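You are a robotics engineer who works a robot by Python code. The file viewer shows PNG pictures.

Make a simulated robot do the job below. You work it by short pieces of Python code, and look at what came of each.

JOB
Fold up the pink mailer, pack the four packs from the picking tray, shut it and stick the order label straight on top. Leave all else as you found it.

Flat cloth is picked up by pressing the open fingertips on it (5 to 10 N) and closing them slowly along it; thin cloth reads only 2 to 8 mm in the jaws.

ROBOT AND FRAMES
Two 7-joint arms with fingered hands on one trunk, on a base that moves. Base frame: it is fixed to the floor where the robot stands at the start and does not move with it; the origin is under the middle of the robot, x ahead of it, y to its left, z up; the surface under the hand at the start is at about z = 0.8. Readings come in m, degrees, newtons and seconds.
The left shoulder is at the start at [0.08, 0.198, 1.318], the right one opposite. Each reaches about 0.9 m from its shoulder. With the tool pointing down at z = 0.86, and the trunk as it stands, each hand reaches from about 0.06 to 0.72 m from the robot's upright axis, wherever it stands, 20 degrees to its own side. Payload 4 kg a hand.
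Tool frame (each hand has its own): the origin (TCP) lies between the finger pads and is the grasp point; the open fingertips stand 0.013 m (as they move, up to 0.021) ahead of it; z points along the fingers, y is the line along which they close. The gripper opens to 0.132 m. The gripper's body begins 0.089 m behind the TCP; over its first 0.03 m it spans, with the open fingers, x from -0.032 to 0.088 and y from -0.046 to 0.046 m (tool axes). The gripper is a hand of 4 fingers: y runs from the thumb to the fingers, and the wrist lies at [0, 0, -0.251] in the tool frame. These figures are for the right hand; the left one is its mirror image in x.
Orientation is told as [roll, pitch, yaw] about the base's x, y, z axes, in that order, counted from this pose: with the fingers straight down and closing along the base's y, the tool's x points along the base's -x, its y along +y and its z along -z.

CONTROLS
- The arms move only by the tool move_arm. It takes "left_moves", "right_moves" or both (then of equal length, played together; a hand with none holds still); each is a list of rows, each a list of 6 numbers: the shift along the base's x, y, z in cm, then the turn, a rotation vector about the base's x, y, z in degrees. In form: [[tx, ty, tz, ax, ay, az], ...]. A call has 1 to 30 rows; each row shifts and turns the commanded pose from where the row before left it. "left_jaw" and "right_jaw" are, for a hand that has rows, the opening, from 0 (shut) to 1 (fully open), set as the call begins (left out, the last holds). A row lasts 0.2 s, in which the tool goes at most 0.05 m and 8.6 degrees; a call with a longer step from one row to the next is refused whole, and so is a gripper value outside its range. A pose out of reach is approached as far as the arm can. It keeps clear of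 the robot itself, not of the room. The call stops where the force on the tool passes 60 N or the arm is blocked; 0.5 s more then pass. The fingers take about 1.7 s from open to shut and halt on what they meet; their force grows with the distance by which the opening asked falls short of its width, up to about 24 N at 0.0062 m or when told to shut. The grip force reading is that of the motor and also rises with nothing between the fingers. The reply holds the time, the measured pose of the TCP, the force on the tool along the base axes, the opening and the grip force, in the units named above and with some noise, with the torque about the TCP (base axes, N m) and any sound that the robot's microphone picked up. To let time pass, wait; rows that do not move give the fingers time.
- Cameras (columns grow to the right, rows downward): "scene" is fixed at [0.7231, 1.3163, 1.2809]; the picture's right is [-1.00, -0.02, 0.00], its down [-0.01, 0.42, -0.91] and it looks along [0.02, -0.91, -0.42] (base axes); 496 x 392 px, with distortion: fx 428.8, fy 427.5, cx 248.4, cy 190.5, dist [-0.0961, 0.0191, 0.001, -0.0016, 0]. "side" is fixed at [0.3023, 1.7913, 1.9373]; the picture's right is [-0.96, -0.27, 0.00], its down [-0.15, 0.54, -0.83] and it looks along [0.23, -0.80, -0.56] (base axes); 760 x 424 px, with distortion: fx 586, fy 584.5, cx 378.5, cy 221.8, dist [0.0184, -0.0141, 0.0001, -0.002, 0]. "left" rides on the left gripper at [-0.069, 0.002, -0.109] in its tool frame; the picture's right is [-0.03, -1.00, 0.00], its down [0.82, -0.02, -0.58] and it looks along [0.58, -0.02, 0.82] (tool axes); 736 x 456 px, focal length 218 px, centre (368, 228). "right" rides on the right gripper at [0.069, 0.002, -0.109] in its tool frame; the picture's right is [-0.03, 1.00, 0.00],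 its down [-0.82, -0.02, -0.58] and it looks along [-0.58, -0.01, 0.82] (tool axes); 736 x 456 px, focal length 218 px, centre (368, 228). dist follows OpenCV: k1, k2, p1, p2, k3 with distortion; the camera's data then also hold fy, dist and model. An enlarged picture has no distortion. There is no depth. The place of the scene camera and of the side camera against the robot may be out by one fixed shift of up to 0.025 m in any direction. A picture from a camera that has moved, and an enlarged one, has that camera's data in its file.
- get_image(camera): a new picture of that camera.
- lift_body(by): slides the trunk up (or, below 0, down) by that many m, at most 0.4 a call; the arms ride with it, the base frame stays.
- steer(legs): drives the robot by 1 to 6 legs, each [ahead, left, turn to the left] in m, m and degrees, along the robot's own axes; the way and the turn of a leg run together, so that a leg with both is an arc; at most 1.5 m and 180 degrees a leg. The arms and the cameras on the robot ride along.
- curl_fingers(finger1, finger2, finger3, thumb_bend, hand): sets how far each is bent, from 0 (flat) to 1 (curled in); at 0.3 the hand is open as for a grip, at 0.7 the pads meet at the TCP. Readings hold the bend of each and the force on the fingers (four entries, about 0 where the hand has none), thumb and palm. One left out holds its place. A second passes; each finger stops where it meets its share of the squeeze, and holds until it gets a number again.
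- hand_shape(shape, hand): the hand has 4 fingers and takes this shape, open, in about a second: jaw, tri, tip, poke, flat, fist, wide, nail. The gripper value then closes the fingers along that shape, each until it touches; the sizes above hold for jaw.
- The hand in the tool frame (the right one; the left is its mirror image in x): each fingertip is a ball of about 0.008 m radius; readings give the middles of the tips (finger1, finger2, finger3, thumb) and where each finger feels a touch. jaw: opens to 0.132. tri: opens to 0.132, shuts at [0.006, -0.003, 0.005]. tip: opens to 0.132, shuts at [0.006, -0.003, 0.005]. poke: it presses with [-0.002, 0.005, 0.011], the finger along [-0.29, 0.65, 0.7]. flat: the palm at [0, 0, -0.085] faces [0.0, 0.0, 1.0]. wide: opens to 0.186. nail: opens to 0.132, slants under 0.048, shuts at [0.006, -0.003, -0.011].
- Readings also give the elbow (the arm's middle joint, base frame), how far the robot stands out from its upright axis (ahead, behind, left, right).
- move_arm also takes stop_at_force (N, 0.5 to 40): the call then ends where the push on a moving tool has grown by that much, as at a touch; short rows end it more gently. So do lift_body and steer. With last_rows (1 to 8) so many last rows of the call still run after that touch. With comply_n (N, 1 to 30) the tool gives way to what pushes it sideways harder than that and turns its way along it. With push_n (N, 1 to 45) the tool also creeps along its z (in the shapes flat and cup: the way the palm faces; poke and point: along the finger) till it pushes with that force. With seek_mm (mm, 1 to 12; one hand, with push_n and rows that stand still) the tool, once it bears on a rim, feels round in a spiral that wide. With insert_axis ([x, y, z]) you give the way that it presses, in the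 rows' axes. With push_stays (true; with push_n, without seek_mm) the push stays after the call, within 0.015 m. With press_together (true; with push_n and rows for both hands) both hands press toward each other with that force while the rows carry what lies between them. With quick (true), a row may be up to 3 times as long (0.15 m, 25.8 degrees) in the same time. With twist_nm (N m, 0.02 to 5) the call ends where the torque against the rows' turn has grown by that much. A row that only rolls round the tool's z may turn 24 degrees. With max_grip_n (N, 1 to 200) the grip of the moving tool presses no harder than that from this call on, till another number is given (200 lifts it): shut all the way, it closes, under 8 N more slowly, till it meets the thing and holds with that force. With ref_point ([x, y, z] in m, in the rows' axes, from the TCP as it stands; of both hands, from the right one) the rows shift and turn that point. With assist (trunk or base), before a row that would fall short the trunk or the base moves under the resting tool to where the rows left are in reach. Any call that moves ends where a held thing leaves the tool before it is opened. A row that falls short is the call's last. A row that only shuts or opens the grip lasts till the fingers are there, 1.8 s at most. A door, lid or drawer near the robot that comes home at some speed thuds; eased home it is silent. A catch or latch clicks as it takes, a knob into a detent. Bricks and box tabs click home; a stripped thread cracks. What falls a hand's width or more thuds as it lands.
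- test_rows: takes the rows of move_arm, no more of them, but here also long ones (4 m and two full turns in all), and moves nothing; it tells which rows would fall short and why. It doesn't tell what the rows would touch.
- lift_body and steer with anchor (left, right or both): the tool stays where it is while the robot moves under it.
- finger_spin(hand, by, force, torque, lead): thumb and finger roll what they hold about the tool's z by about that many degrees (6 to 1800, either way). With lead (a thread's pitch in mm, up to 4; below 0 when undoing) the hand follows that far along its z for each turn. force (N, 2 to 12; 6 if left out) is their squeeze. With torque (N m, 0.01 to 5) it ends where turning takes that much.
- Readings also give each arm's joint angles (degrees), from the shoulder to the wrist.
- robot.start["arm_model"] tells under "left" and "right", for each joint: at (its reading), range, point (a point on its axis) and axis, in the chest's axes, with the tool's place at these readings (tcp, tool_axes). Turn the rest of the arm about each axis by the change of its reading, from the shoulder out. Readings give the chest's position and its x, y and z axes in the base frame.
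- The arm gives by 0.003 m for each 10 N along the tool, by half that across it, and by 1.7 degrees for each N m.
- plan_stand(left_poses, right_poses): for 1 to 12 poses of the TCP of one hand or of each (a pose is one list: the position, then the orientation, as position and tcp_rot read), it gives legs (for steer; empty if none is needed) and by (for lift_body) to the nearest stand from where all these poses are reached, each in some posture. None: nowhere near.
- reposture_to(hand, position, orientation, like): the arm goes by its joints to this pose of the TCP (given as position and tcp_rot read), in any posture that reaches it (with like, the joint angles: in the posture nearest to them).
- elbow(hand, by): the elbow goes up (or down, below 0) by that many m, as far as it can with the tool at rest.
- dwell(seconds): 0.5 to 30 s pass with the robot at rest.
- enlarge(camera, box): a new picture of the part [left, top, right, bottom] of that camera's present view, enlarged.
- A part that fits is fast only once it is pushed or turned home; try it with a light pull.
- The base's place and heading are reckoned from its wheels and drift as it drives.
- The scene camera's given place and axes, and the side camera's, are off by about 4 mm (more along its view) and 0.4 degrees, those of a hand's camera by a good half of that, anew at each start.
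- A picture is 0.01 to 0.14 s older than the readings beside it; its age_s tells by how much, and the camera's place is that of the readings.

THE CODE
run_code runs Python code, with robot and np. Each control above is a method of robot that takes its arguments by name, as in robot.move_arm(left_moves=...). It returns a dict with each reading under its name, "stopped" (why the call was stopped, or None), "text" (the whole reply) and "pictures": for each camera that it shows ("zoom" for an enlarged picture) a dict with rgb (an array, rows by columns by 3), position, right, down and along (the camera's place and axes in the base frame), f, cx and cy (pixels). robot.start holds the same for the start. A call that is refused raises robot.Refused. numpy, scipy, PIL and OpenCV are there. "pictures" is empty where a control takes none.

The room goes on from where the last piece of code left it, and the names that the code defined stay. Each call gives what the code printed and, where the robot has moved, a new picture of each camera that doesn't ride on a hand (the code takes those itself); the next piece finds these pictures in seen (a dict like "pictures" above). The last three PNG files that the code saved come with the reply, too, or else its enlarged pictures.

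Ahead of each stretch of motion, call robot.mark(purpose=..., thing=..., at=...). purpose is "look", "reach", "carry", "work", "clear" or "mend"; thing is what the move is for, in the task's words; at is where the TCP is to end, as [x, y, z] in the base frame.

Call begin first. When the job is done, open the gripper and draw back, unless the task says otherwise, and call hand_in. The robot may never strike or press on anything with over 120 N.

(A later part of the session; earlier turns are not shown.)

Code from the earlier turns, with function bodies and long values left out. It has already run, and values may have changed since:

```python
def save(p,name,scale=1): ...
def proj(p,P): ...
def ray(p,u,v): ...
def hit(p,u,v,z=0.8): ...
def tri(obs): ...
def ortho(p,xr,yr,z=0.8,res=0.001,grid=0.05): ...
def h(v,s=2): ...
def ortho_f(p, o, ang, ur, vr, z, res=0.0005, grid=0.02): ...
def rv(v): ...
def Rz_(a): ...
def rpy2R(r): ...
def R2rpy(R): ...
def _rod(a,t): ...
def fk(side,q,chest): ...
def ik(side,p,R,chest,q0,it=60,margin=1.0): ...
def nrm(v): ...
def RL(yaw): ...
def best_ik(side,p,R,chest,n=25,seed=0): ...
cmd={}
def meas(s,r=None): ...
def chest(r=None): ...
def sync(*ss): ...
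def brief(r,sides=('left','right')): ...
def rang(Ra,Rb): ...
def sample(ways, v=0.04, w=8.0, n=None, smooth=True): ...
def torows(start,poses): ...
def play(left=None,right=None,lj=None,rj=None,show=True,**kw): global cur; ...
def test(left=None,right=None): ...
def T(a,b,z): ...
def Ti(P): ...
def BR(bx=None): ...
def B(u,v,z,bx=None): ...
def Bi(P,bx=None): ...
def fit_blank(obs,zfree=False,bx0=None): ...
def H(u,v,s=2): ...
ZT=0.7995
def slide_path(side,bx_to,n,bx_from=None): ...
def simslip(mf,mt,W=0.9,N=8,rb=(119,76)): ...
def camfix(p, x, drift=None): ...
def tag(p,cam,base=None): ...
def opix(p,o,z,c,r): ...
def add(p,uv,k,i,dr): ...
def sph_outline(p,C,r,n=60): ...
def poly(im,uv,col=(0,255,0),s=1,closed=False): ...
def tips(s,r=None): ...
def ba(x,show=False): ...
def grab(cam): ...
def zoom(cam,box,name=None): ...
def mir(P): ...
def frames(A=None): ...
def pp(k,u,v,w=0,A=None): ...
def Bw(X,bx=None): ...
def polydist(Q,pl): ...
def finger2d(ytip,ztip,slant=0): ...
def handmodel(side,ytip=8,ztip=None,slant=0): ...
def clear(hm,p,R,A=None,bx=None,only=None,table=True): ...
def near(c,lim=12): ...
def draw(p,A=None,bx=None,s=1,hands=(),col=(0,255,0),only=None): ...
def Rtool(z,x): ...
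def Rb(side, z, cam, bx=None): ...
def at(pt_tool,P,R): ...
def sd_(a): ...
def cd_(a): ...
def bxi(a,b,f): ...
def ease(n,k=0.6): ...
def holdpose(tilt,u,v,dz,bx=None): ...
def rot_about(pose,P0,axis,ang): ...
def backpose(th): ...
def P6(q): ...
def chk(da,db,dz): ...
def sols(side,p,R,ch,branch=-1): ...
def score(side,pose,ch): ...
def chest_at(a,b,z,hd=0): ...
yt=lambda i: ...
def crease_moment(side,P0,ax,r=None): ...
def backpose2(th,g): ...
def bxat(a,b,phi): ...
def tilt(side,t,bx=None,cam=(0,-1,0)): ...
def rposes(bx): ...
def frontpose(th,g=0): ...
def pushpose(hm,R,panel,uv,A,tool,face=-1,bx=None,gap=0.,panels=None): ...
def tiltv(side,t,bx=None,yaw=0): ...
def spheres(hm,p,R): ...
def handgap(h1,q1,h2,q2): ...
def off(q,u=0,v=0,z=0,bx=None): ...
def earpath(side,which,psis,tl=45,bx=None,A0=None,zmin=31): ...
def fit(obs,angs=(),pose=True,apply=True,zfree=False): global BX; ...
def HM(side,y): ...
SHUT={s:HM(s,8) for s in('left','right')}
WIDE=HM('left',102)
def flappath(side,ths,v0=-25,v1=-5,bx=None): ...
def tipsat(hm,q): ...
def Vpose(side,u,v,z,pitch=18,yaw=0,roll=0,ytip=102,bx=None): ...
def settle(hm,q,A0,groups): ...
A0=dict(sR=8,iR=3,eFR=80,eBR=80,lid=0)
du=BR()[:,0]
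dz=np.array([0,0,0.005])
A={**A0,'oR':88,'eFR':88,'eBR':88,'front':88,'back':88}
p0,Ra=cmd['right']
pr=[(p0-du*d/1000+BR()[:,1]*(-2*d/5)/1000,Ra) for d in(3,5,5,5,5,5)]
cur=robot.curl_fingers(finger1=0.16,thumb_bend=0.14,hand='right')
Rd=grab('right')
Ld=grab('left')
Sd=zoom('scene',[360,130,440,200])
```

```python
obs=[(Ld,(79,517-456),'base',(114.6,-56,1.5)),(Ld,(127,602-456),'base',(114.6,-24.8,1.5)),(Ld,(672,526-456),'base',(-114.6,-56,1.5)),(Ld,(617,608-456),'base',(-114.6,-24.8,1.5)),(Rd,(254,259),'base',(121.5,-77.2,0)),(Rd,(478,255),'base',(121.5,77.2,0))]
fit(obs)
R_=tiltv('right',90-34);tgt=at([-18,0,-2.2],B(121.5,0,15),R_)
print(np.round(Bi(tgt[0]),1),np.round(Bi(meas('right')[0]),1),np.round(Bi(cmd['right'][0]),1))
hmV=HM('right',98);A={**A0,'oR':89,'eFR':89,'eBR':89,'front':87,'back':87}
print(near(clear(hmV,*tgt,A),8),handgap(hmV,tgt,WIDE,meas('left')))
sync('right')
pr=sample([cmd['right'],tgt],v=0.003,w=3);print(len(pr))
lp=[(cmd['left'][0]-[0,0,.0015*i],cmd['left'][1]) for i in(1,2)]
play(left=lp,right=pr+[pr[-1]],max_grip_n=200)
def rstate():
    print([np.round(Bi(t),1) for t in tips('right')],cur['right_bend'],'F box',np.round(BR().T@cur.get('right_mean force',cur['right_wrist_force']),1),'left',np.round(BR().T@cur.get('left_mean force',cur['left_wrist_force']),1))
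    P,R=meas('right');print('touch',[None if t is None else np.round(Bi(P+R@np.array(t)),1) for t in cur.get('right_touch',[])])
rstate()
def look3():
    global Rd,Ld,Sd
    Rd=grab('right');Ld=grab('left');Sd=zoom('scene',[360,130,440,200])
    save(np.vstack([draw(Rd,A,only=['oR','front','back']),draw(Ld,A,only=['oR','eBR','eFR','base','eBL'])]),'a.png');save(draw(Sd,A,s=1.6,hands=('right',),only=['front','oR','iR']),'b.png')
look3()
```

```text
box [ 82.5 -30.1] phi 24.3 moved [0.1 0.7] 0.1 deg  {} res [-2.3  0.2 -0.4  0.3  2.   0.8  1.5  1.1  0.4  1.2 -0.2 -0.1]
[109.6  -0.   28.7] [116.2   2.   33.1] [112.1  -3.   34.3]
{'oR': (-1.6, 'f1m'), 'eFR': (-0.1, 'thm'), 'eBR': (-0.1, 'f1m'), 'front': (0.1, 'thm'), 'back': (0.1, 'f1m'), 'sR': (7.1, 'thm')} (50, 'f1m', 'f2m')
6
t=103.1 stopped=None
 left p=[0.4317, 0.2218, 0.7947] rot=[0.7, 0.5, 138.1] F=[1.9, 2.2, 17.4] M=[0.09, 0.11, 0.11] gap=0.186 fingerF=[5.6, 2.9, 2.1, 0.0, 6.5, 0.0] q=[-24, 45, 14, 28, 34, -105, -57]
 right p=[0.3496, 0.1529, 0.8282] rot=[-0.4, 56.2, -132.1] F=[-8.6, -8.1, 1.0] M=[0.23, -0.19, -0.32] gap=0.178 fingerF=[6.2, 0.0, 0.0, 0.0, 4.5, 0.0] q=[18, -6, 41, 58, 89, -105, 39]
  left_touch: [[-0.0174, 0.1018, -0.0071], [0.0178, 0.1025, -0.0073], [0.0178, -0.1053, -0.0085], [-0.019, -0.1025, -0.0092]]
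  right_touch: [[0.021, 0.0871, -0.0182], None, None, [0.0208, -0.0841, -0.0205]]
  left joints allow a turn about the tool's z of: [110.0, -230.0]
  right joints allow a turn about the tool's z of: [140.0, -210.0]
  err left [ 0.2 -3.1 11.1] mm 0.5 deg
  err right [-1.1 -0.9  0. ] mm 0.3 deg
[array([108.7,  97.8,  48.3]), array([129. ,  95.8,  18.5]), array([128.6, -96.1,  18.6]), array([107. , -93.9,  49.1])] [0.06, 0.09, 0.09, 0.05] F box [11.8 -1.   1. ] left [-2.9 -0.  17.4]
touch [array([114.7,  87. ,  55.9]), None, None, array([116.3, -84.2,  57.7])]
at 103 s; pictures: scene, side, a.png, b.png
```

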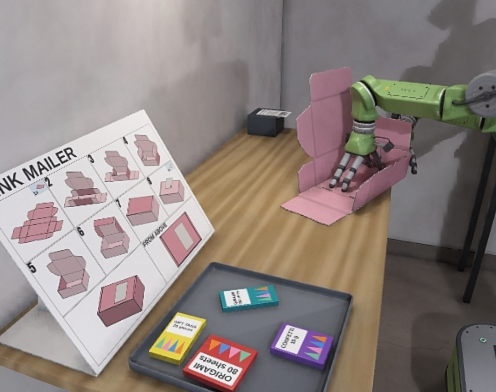

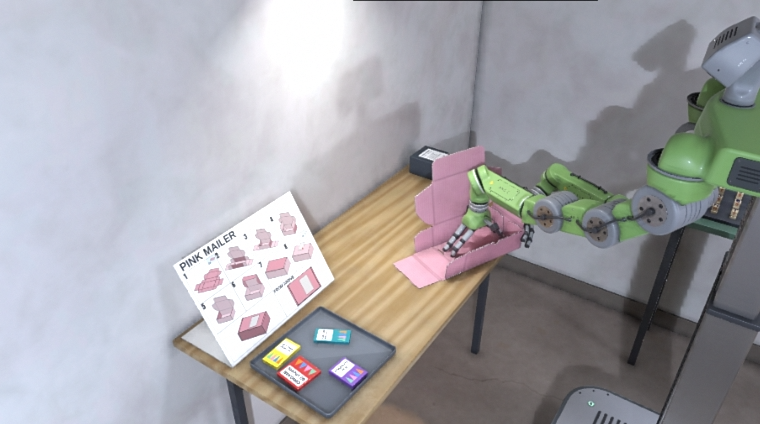

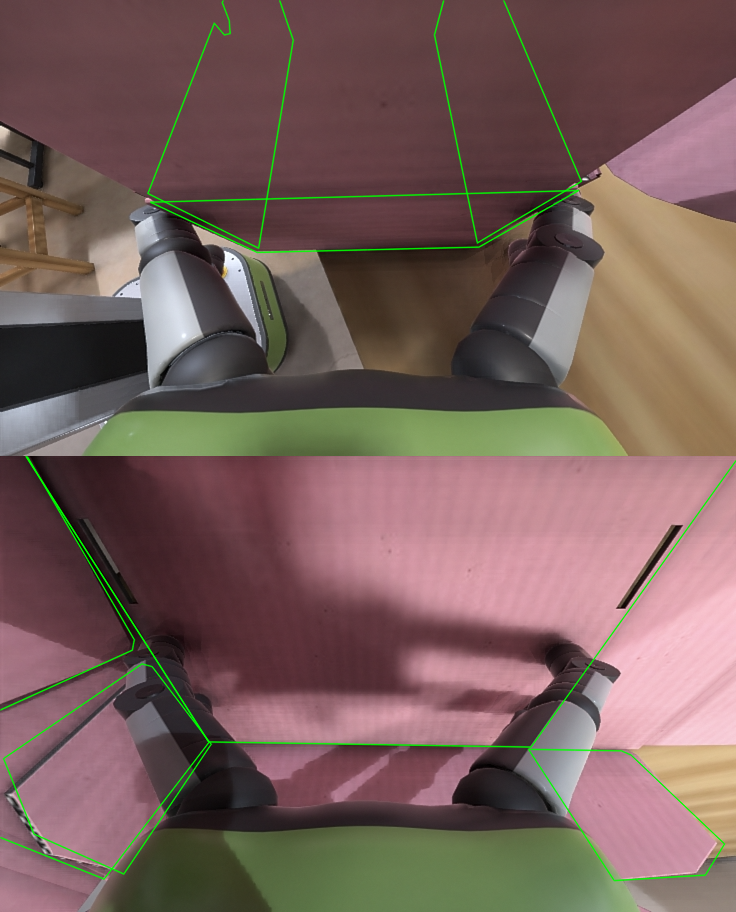

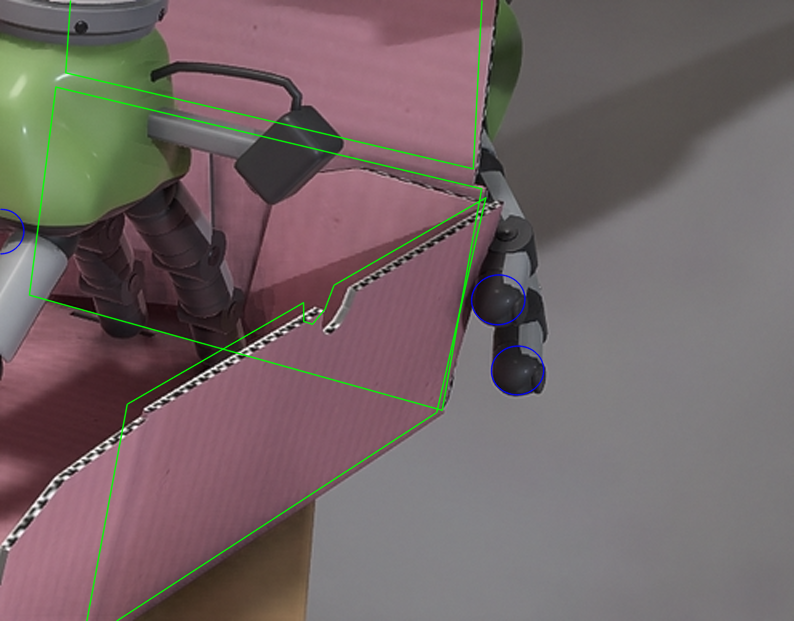

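```python
obs=[(Ld,(83,518-456),'base',(114.6,-56,1.5)),(Ld,(131,603-456),'base',(114.6,-24.8,1.5)),(Ld,(677,526-456),'base',(-114.6,-56,1.5)),(Ld,(621,608-456),'base',(-114.6,-24.8,1.5)),(Rd,(255,253),'base',(121.5,-77.2,0)),(Rd,(482,247),'base',(121.5,77.2,0))]
fit(obs)
P,R=meas('right');piv=P+R@np.array([.021,0,-.02])
for g in(0,-4,-6,-8):
    q=rot_about((P,R),piv,BR()[:,1],-g);print(g,np.round(Bi(q[0]+q[1]@np.array([-.018,0,-.0022])),1),round(90-np.degrees(np.arccos(-q[1][2,2])),1))
print('edge by right camera',[np.round(Bi(hit(Rd,u,v,ZT+.0015)),1) for u,v in((255,253),(482,247))])
```

```text
box [ 83.1 -29.4] phi 24.0 moved [-0.9  0.3] 0.3 deg  {} res [-2.1  0.5 -0.7  0.2  1.   0.4  0.6  0.8  1.8  0.2 -1.2 -0.2]
0 [123.8  -1.3  15. ] 33.8
-4 [120.8  -1.3  14.6] 29.8
-6 [119.3  -1.3  14.5] 27.8
-8 [117.8  -1.3  14.4] 25.8
edge by right camera [array([121.2, -79.1,   1.5]), array([121.7,  78.4,   1.5])]
at 103 s; pictures: none, as the robot has not moved
```

```python
import inspect
pl=grab('left'); pr=grab('right'); 
save(pl,'l.png',2); save(pr,'r.png',2)
ps=grab('side'); save(ps,'s.png',2)
```

```text
at 103 s; pictures: l.png, r.png, s.png
```

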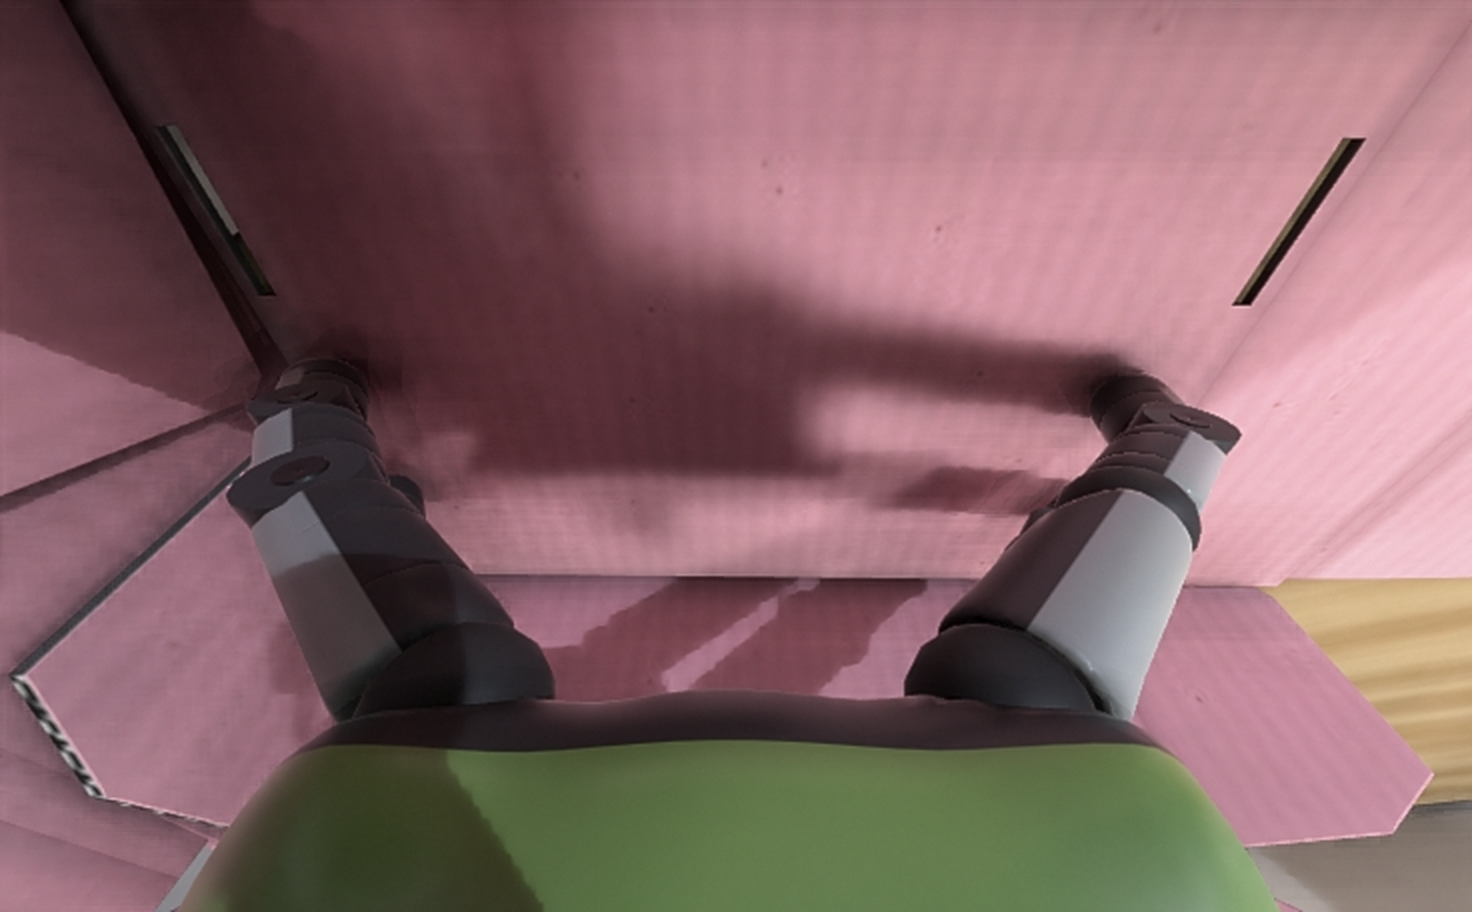

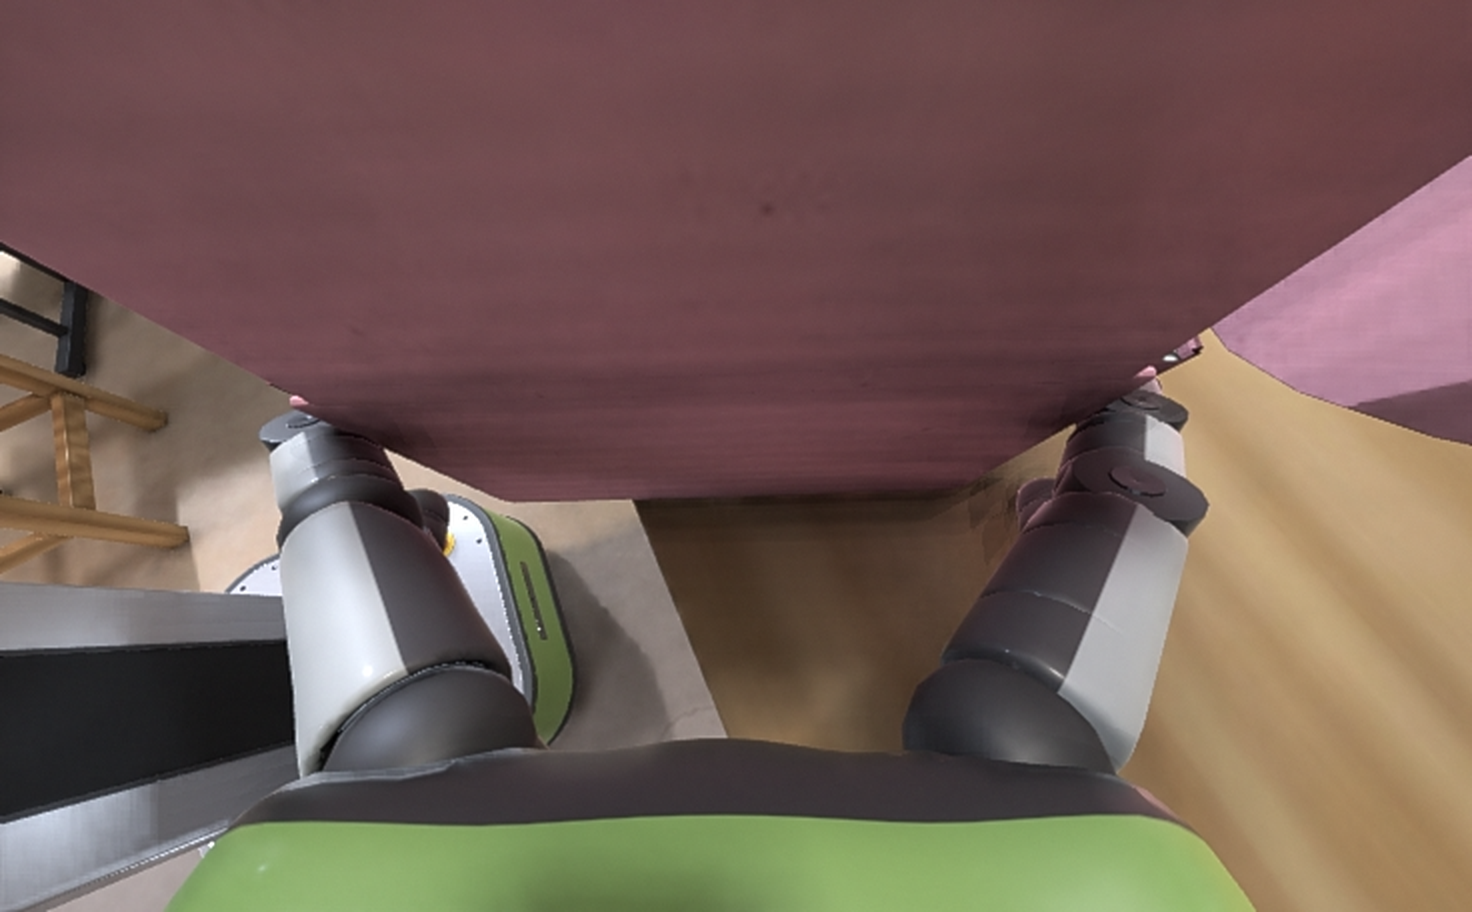

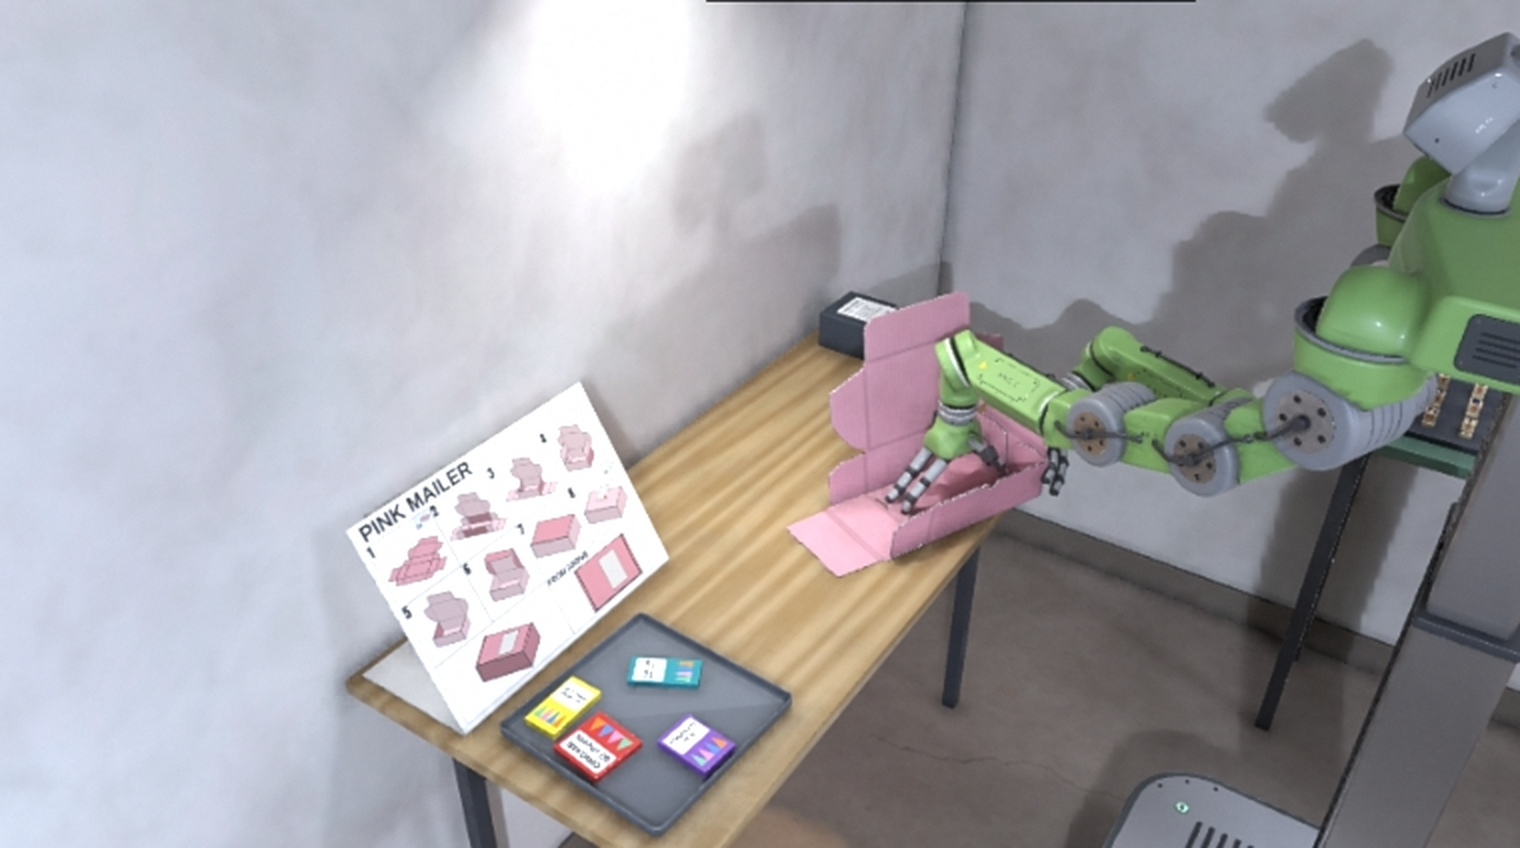

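```python
rstate()
print(type(WIDE), type(SHUT['left']))
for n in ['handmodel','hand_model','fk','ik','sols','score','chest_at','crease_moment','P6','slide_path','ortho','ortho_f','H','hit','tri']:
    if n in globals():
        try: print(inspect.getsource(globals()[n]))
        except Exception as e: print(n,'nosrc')
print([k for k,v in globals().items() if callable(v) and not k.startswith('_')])
```

```text
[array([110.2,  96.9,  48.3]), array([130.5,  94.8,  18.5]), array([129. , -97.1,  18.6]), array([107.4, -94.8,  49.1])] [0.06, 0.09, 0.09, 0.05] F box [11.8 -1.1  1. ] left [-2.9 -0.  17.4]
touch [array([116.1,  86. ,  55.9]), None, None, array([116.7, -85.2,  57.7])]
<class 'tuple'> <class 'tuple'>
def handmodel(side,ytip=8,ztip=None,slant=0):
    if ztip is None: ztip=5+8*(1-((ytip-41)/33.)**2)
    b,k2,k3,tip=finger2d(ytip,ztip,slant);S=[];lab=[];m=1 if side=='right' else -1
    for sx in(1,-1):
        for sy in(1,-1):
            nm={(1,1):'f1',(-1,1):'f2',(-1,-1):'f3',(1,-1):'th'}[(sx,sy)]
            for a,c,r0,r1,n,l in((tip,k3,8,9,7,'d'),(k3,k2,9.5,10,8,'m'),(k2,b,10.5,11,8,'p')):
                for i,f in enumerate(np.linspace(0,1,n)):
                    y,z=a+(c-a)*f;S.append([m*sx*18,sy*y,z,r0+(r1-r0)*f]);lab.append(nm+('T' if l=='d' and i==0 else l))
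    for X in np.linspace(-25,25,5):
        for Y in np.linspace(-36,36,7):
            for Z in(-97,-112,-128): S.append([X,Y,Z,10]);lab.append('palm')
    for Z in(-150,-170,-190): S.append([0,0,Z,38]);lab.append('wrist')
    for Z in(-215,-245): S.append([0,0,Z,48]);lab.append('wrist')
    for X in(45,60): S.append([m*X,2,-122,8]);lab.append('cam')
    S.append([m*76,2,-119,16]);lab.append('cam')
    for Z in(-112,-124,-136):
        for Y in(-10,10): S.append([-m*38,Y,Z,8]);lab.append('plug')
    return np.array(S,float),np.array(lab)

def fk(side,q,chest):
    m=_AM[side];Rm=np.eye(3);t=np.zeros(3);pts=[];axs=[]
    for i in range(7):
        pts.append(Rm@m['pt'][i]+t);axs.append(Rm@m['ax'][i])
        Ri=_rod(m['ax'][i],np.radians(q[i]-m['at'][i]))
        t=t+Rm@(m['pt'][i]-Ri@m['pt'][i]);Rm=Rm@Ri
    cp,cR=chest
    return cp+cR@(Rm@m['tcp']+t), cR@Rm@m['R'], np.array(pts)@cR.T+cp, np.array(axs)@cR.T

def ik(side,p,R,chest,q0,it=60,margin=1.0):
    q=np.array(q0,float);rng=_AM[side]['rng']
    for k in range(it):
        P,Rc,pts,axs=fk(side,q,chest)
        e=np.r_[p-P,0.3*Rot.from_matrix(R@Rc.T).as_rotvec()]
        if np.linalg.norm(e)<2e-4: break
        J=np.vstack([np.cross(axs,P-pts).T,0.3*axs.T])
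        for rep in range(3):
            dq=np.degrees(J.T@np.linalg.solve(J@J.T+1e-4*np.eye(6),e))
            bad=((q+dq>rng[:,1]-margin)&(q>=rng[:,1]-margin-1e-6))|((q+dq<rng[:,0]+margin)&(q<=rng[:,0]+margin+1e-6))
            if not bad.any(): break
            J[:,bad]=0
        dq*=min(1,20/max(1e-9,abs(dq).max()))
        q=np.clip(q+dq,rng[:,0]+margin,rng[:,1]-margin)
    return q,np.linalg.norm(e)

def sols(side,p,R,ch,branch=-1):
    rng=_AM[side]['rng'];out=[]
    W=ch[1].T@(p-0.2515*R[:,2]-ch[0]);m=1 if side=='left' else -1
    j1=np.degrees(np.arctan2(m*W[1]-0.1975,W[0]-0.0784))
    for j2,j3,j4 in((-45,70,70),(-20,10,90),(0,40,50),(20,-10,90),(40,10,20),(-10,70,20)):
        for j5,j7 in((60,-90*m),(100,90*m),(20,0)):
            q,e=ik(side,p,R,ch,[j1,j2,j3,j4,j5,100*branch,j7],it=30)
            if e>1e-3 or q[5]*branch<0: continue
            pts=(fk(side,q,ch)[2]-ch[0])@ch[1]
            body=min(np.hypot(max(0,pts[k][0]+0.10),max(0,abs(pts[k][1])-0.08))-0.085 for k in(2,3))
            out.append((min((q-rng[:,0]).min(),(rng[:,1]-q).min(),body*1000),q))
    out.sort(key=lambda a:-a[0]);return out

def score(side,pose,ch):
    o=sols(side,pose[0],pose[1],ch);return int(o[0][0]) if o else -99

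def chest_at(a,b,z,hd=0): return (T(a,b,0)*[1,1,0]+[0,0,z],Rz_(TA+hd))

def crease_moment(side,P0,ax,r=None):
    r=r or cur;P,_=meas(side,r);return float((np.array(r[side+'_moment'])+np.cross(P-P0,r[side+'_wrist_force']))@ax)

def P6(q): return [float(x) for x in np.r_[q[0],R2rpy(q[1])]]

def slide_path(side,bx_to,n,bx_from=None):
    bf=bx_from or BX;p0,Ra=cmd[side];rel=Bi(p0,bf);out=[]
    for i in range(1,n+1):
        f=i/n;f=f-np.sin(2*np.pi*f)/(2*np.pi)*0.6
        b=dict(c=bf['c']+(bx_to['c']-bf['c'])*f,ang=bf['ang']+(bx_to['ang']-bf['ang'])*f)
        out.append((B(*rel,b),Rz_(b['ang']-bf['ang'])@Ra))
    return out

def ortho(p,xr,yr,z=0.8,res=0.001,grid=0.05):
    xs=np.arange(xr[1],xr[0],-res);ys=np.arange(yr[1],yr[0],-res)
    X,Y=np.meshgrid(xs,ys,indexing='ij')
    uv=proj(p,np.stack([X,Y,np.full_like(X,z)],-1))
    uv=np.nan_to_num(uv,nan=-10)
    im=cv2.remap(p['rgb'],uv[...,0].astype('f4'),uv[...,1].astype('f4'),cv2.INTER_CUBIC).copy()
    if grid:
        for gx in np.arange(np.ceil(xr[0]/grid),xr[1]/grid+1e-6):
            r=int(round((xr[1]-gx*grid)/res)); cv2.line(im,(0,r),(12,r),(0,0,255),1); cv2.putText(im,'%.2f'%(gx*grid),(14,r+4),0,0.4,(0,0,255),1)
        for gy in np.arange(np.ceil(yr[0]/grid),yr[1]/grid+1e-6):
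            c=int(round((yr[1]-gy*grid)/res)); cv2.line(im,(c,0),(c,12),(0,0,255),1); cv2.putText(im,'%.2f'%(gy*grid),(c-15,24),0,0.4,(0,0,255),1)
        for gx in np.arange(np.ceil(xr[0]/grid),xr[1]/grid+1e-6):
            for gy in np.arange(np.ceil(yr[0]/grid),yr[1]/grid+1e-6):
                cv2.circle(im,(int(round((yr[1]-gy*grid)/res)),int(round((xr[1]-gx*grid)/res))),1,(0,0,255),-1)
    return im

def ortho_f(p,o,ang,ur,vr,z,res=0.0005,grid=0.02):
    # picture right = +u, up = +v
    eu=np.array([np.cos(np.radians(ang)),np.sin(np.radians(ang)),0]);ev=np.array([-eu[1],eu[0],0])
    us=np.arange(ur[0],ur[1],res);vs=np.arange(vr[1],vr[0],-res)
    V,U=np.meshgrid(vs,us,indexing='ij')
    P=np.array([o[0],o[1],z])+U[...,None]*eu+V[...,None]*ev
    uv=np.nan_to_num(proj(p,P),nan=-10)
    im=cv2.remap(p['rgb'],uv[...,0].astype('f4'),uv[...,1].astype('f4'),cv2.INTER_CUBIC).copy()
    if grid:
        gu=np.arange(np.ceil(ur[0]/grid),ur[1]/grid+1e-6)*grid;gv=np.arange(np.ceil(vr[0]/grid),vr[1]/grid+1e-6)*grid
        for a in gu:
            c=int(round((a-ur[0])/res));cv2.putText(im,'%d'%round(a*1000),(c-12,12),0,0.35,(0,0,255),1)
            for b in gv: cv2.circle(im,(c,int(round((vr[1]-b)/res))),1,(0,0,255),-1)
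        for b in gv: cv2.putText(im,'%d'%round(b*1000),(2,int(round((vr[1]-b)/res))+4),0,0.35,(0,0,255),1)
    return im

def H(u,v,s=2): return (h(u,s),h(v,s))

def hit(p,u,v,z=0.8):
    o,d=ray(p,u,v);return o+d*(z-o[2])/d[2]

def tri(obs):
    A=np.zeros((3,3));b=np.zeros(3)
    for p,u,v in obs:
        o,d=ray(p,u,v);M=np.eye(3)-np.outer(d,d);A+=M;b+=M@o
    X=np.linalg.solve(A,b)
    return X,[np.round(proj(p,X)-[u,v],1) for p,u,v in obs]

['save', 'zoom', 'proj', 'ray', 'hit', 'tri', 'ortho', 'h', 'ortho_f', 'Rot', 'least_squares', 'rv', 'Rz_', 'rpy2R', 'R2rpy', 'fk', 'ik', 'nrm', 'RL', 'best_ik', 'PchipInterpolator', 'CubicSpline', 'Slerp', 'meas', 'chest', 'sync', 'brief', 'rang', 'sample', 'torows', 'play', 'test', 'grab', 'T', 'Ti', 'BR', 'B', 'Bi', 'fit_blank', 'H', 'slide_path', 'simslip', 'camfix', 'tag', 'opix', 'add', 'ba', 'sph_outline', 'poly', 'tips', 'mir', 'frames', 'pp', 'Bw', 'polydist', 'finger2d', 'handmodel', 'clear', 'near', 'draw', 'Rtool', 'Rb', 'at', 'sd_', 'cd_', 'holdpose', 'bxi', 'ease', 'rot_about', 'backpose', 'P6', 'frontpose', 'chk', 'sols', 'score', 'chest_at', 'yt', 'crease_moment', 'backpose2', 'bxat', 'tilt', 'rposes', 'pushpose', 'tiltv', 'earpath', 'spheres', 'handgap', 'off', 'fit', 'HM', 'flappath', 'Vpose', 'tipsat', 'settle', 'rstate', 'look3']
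at 103 s; pictures: none, as the robot has not moved
```

```python
P,R=meas('right');piv=P+R@[.021,0,-.02]
print('piv',np.round(Bi(piv),1), 'cmd-meas',np.round(BR().T@(cmd['right'][0]-P)*1000,1))
for a in (0,3,4,5,6):
    q=rot_about((P,R),piv,BR()[:,1],a)
    print(a,[np.round(Bi(q[0]+q[1]@np.array(t)/1000),1).tolist() for t in ([-18,85,-1.5],[-18,-85,-1.5],[18,94,-7],[18,-94,-7])], 'cam',np.round(Bi(q[0]+q[1]@np.array([76,2,-119])/1000)))
A=dict(front=83,back=83,lid=0,oR=86,sR=0,iR=0,eFR=90,eBR=90)
look3()
```

```text
piv [116.9  -1.1  57.3] cmd-meas [-1.4  0.2 -0. ]
0 [[123.9, 83.7, 14.2], [122.5, -86.3, 14.9], [108.5, 93.0, 47.2], [107.0, -95.0, 47.9]] cam [169.   1. 158.]
3 [[121.6, 83.7, 13.9], [120.3, -86.3, 14.7], [108.0, 93.0, 47.6], [106.5, -95.0, 48.4]] cam [174.   1. 155.]
4 [[120.9, 83.7, 13.9], [119.5, -86.3, 14.6], [107.8, 93.0, 47.8], [106.3, -95.0, 48.6]] cam [175.   1. 154.]
5 [[120.1, 83.7, 13.8], [118.8, -86.3, 14.6], [107.7, 93.0, 48.0], [106.2, -95.0, 48.8]] cam [177.   1. 153.]
6 [[119.4, 83.7, 13.7], [118.0, -86.3, 14.6], [107.5, 93.0, 48.1], [106.0, -95.0, 49.0]] cam [179.   1. 152.]
at 103 s; pictures: a.png, b.png
```

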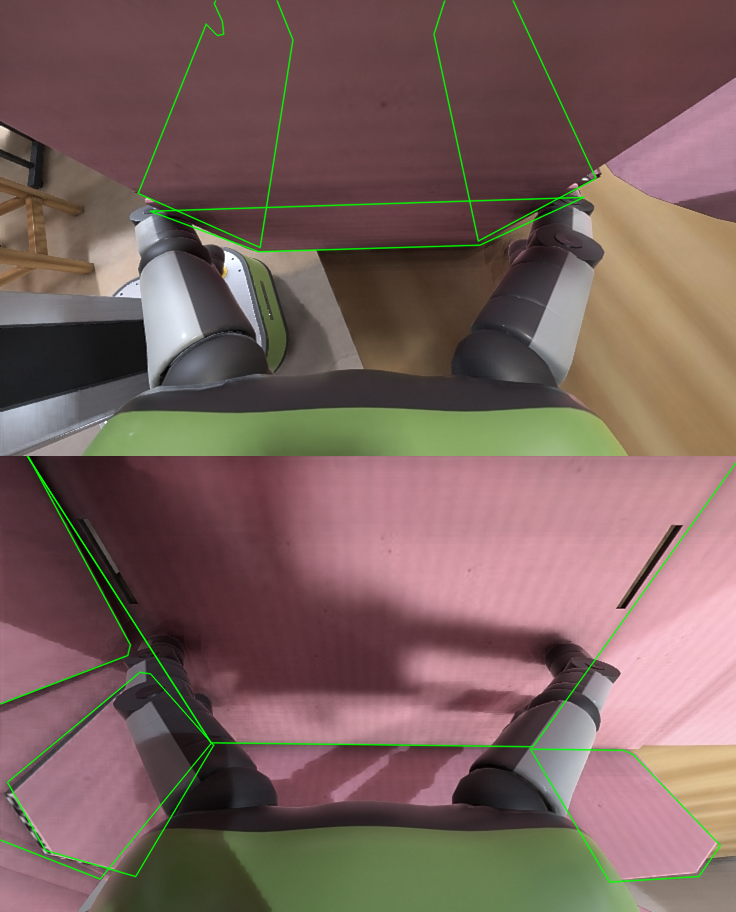

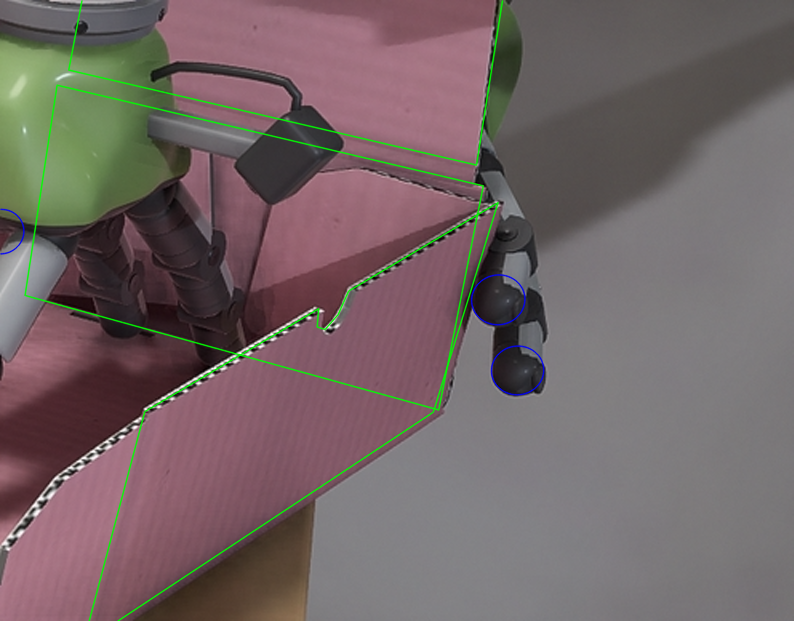

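```python
P,R=meas('right');piv=P+R@[.021,0,-.02]
q=rot_about(cmd['right'],piv,BR()[:,1],6.5)
robot.mark(purpose='work',thing='right end of the pink mailer',at=[float(x) for x in q[0]])
play(right=[rot_about(cmd['right'],piv,BR()[:,1],3.3),q]);rstate()
cur=robot.curl_fingers(finger2=.3,finger3=.3,hand='right');brief(cur);rstate()
```

```text
t=104.0 stopped=None
 right p=[0.3523, 0.1569, 0.8279] rot=[-0.2, 62.5, -132.1] F=[-6.4, -7.4, 2.3] M=[0.24, -0.12, -0.25] gap=0.177 fingerF=[5.8, 0.1, 0.0, 0.0, 3.9, 0.1] q=[19, -5, 38, 56, 95, -104, 34]
  left_touch: [[-0.0175, 0.1024, -0.0066], [0.0178, 0.1024, -0.007], [0.0184, -0.1049, -0.0087], [-0.0181, -0.1014, -0.009]]
  right_touch: [[0.0198, 0.0853, -0.0199], None, None, [0.0205, -0.0834, -0.0208]]
  right joints allow a turn about the tool's z of: [150.0, -210.0]
  err right [-0.5  0.7 -1.2] mm 0.3 deg
[array([107.9,  96.2,  48.4]), array([124.8,  94.2,  16.5]), array([122.7, -97.7,  16.2]), array([103.9, -95.6,  49.4])] [0.06, 0.09, 0.09, 0.06] F box [9.8 0.1 2.3] left [-3.5  0.1 19.2]
touch [array([116.6,  83.5,  55. ]), None, None, array([115.2, -85.2,  56.3])]
t=105.3 stopped=None
 left p=[0.432, 0.222, 0.7946] rot=[0.4, 0.8, 138.2] F=[2.0, 3.5, 19.6] M=[0.0, 0.06, 0.1] gap=0.186 fingerF=[5.3, 4.5, 3.9, 0.0, 5.6, 0.0] q=[-24, 45, 14, 29, 33, -105, -57]
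 right p=[0.3519, 0.1566, 0.828] rot=[-0.2, 62.3, -132.1] F=[-7.1, -7.5, 2.5] M=[0.1, -0.1, -0.26] gap=0.176 fingerF=[5.1, 4.7, 5.6, 0.0, 2.9, 0.1] q=[19, -5, 38, 56, 95, -104, 34]
  left_mean force: [2.49, 3.25, 18.74]
  left_touch: [[-0.0175, 0.1026, -0.0073], [0.018, 0.1016, -0.0079], [0.0181, -0.1049, -0.0075], [-0.0182, -0.1007, -0.0089]]
  right_mean force: [-7.02, -7.59, 2.07]
  right_touch: [[0.0196, 0.0856, -0.0202], [-0.0171, 0.0787, -0.0049], [-0.017, -0.0775, -0.0062], [0.0203, -0.0833, -0.0211]]
[array([107.9,  95.5,  47.9]), array([117.7,  84.5,  12.9]), array([115.1, -86.9,  12.7]), array([104.3, -95.7,  49.5])] [0.07, 0.18, 0.2, 0.06] F box [10.3 -0.3  2.1] left [-4.1 -0.3 18.7]
touch [array([117.3,  83.7,  55.1]), array([120.8,  76.7,  15.5]), array([120.2, -79.5,  16.5]), array([116. , -85.2,  56.4])]
at 105 s; pictures: scene, side
```

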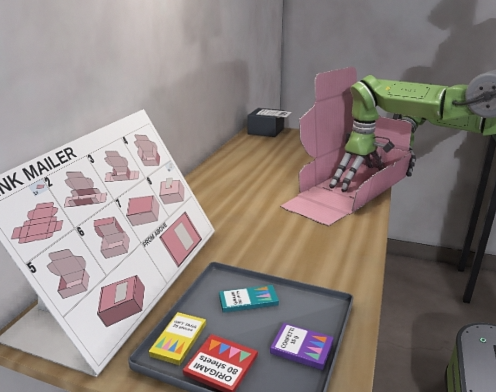

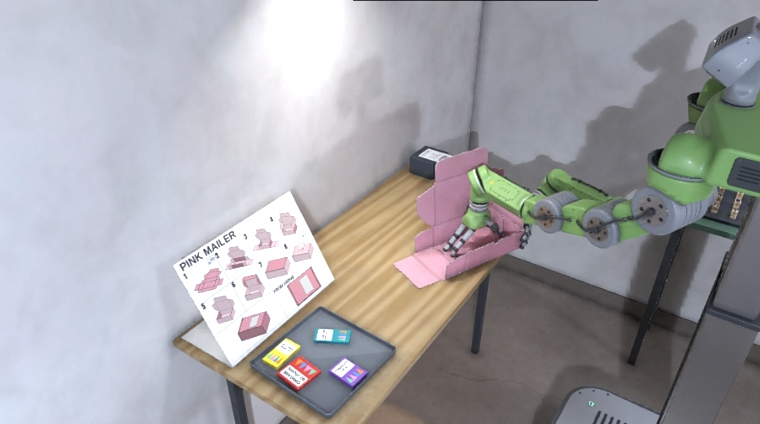

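```python
q0=cmd['right']
play(right=[off(q0,u=1.2),off(q0,u=2.4)]);rstate();print(cur['right_finger forces'])
cur=robot.curl_fingers(finger1=.2,thumb_bend=.2,hand='right');brief(cur);rstate()
```

```text
t=106.2 stopped=None
 right p=[0.3521, 0.1558, 0.8274] rot=[-0.2, 62.3, -132.1] F=[-6.1, -5.2, 1.5] M=[0.08, -0.05, -0.29] gap=0.175 fingerF=[4.7, 4.4, 5.6, 0.0, 2.8, 0.0] q=[19, -5, 39, 56, 95, -104, 34]
  left_touch: [[-0.0184, 0.1027, -0.0072], [0.019, 0.104, -0.0087], None, [-0.0178, -0.1015, -0.0092]]
  right_touch: [[0.0204, 0.0842, -0.018], [-0.0174, 0.0791, -0.0047], [-0.0181, -0.0784, -0.0045], [0.0201, -0.0837, -0.0203]]
  right joints allow a turn about the tool's z of: [150.0, -210.0]
  err right [ 0.9  1.4 -1.7] mm 0.4 deg
[array([107.3,  96.4,  48. ]), array([119.3,  85.5,  11.5]), array([115.7, -85.9,  11.7]), array([104.7, -94.7,  48.1])] [0.07, 0.18, 0.2, 0.06] F box [ 7.9 -1.2  1.5] left [-2.6 -0.2 18.9]
touch [array([115.5,  83. ,  54.2]), array([121.2,  77.8,  14.6]), array([119.6, -79.7,  14.1]), array([115.8, -84.9,  55.3])]
[4.7, 4.4, 5.6, 0.0, 2.8, 0.0]
t=107.5 stopped=None
 left p=[0.4327, 0.2208, 0.7952] rot=[0.7, 0.7, 138.0] F=[0.9, 2.4, 18.2] M=[-0.08, 0.18, 0.1] gap=0.185 fingerF=[4.6, 7.0, 0.5, 0.0, 8.2, 0.0] q=[-24, 45, 14, 29, 34, -104, -57]
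 right p=[0.3505, 0.1562, 0.829] rot=[-0.1, 62.5, -131.7] F=[-8.6, -5.3, 2.4] M=[0.14, -0.1, -0.18] gap=0.171 fingerF=[6.6, 4.8, 5.7, 0.1, 7.6, 0.1] q=[20, -5, 38, 56, 95, -104, 34]
  left_mean force: [2.19, 2.14, 18.6]
  left_touch: [[-0.018, 0.1023, -0.0072], [0.0188, 0.1029, -0.0068], [0.0182, -0.1058, -0.0086], [-0.0188, -0.1019, -0.0082]]
  right_mean force: [-7.62, -5.28, 2.05]
  right_touch: [[0.0205, 0.083, -0.0181], [-0.0169, 0.0788, -0.0033], [-0.0166, -0.076, -0.0049], [0.0215, -0.0771, -0.0252]]
[array([106.5,  92.5,  48.1]), array([119.5,  84.1,  13.2]), array([116.6, -86.2,  14.2]), array([104.7, -94. ,  48.7])] [0.1, 0.18, 0.21, 0.09] F box [ 9.  -2.2  2. ] left [-3.1  0.2 18.6]
touch [array([115.9,  80.4,  56. ]), array([120. ,  76.1,  16. ]), array([120.5, -78.7,  17.1]), array([120.9, -79.8,  60.3])]
at 108 s; pictures: scene, side
```

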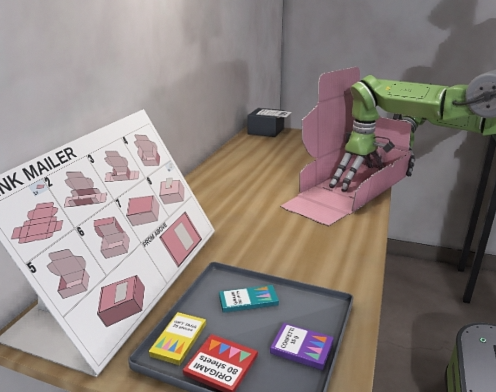

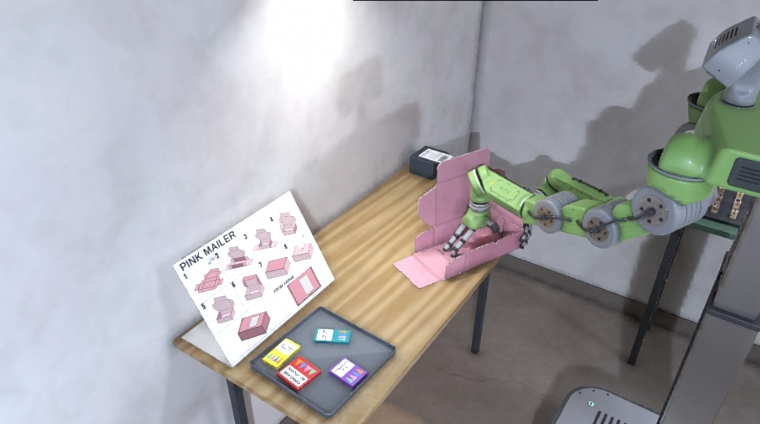

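```python
q0=cmd['right']
play(right=[off(q0,u=1.5),off(q0,u=3.0),off(q0,u=3.0),off(q0,u=3.0)]);rstate();print(cur['right_finger forces'])
A=dict(front=86,back=87,lid=0,oR=89,sR=0,iR=0,eFR=90,eBR=90)
look3()
```

```text
t=108.8 stopped=None
 right p=[0.3505, 0.1543, 0.829] rot=[-0.1, 62.3, -131.5] F=[-3.8, 0.0, 2.0] M=[0.06, -0.09, -0.17] gap=0.170 fingerF=[5.2, 4.5, 5.1, 0.1, 5.9, 0.0] q=[20, -5, 39, 56, 95, -104, 34]
  left_mean force: [0.65, 1.42, 19.13]
  left_touch: [[-0.0183, 0.1031, -0.0072], [0.0199, 0.1067, -0.0082], [0.0184, -0.1055, -0.0086], [-0.0175, -0.1005, -0.0091]]
  right_mean force: [-3.18, -0.41, 1.97]
  right_touch: [[0.0201, 0.0833, -0.0173], [-0.0171, 0.0788, -0.0029], [-0.0175, -0.0773, -0.0038], [0.0214, -0.0774, -0.0253]]
  right joints allow a turn about the tool's z of: [150.0, -210.0]
  err right [ 1.3  2.1 -0.1] mm 0.3 deg
[array([107.1,  92.6,  48.3]), array([120.7,  85.4,  13.2]), array([118.4, -84.9,  14.3]), array([104.4, -93. ,  48.4])] [0.1, 0.19, 0.21, 0.09] F box [ 2.4 -2.1  2. ] left [-1.5 -0.4 19.1]
touch [array([116.4,  81.9,  55.3]), array([121. ,  77.4,  15.6]), array([121.6, -78.7,  15.8]), array([122.6, -78.8,  60.3])]
[5.2, 4.5, 5.1, 0.1, 5.9, 0.0]
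at 109 s; pictures: scene, side, a.png, b.png
```

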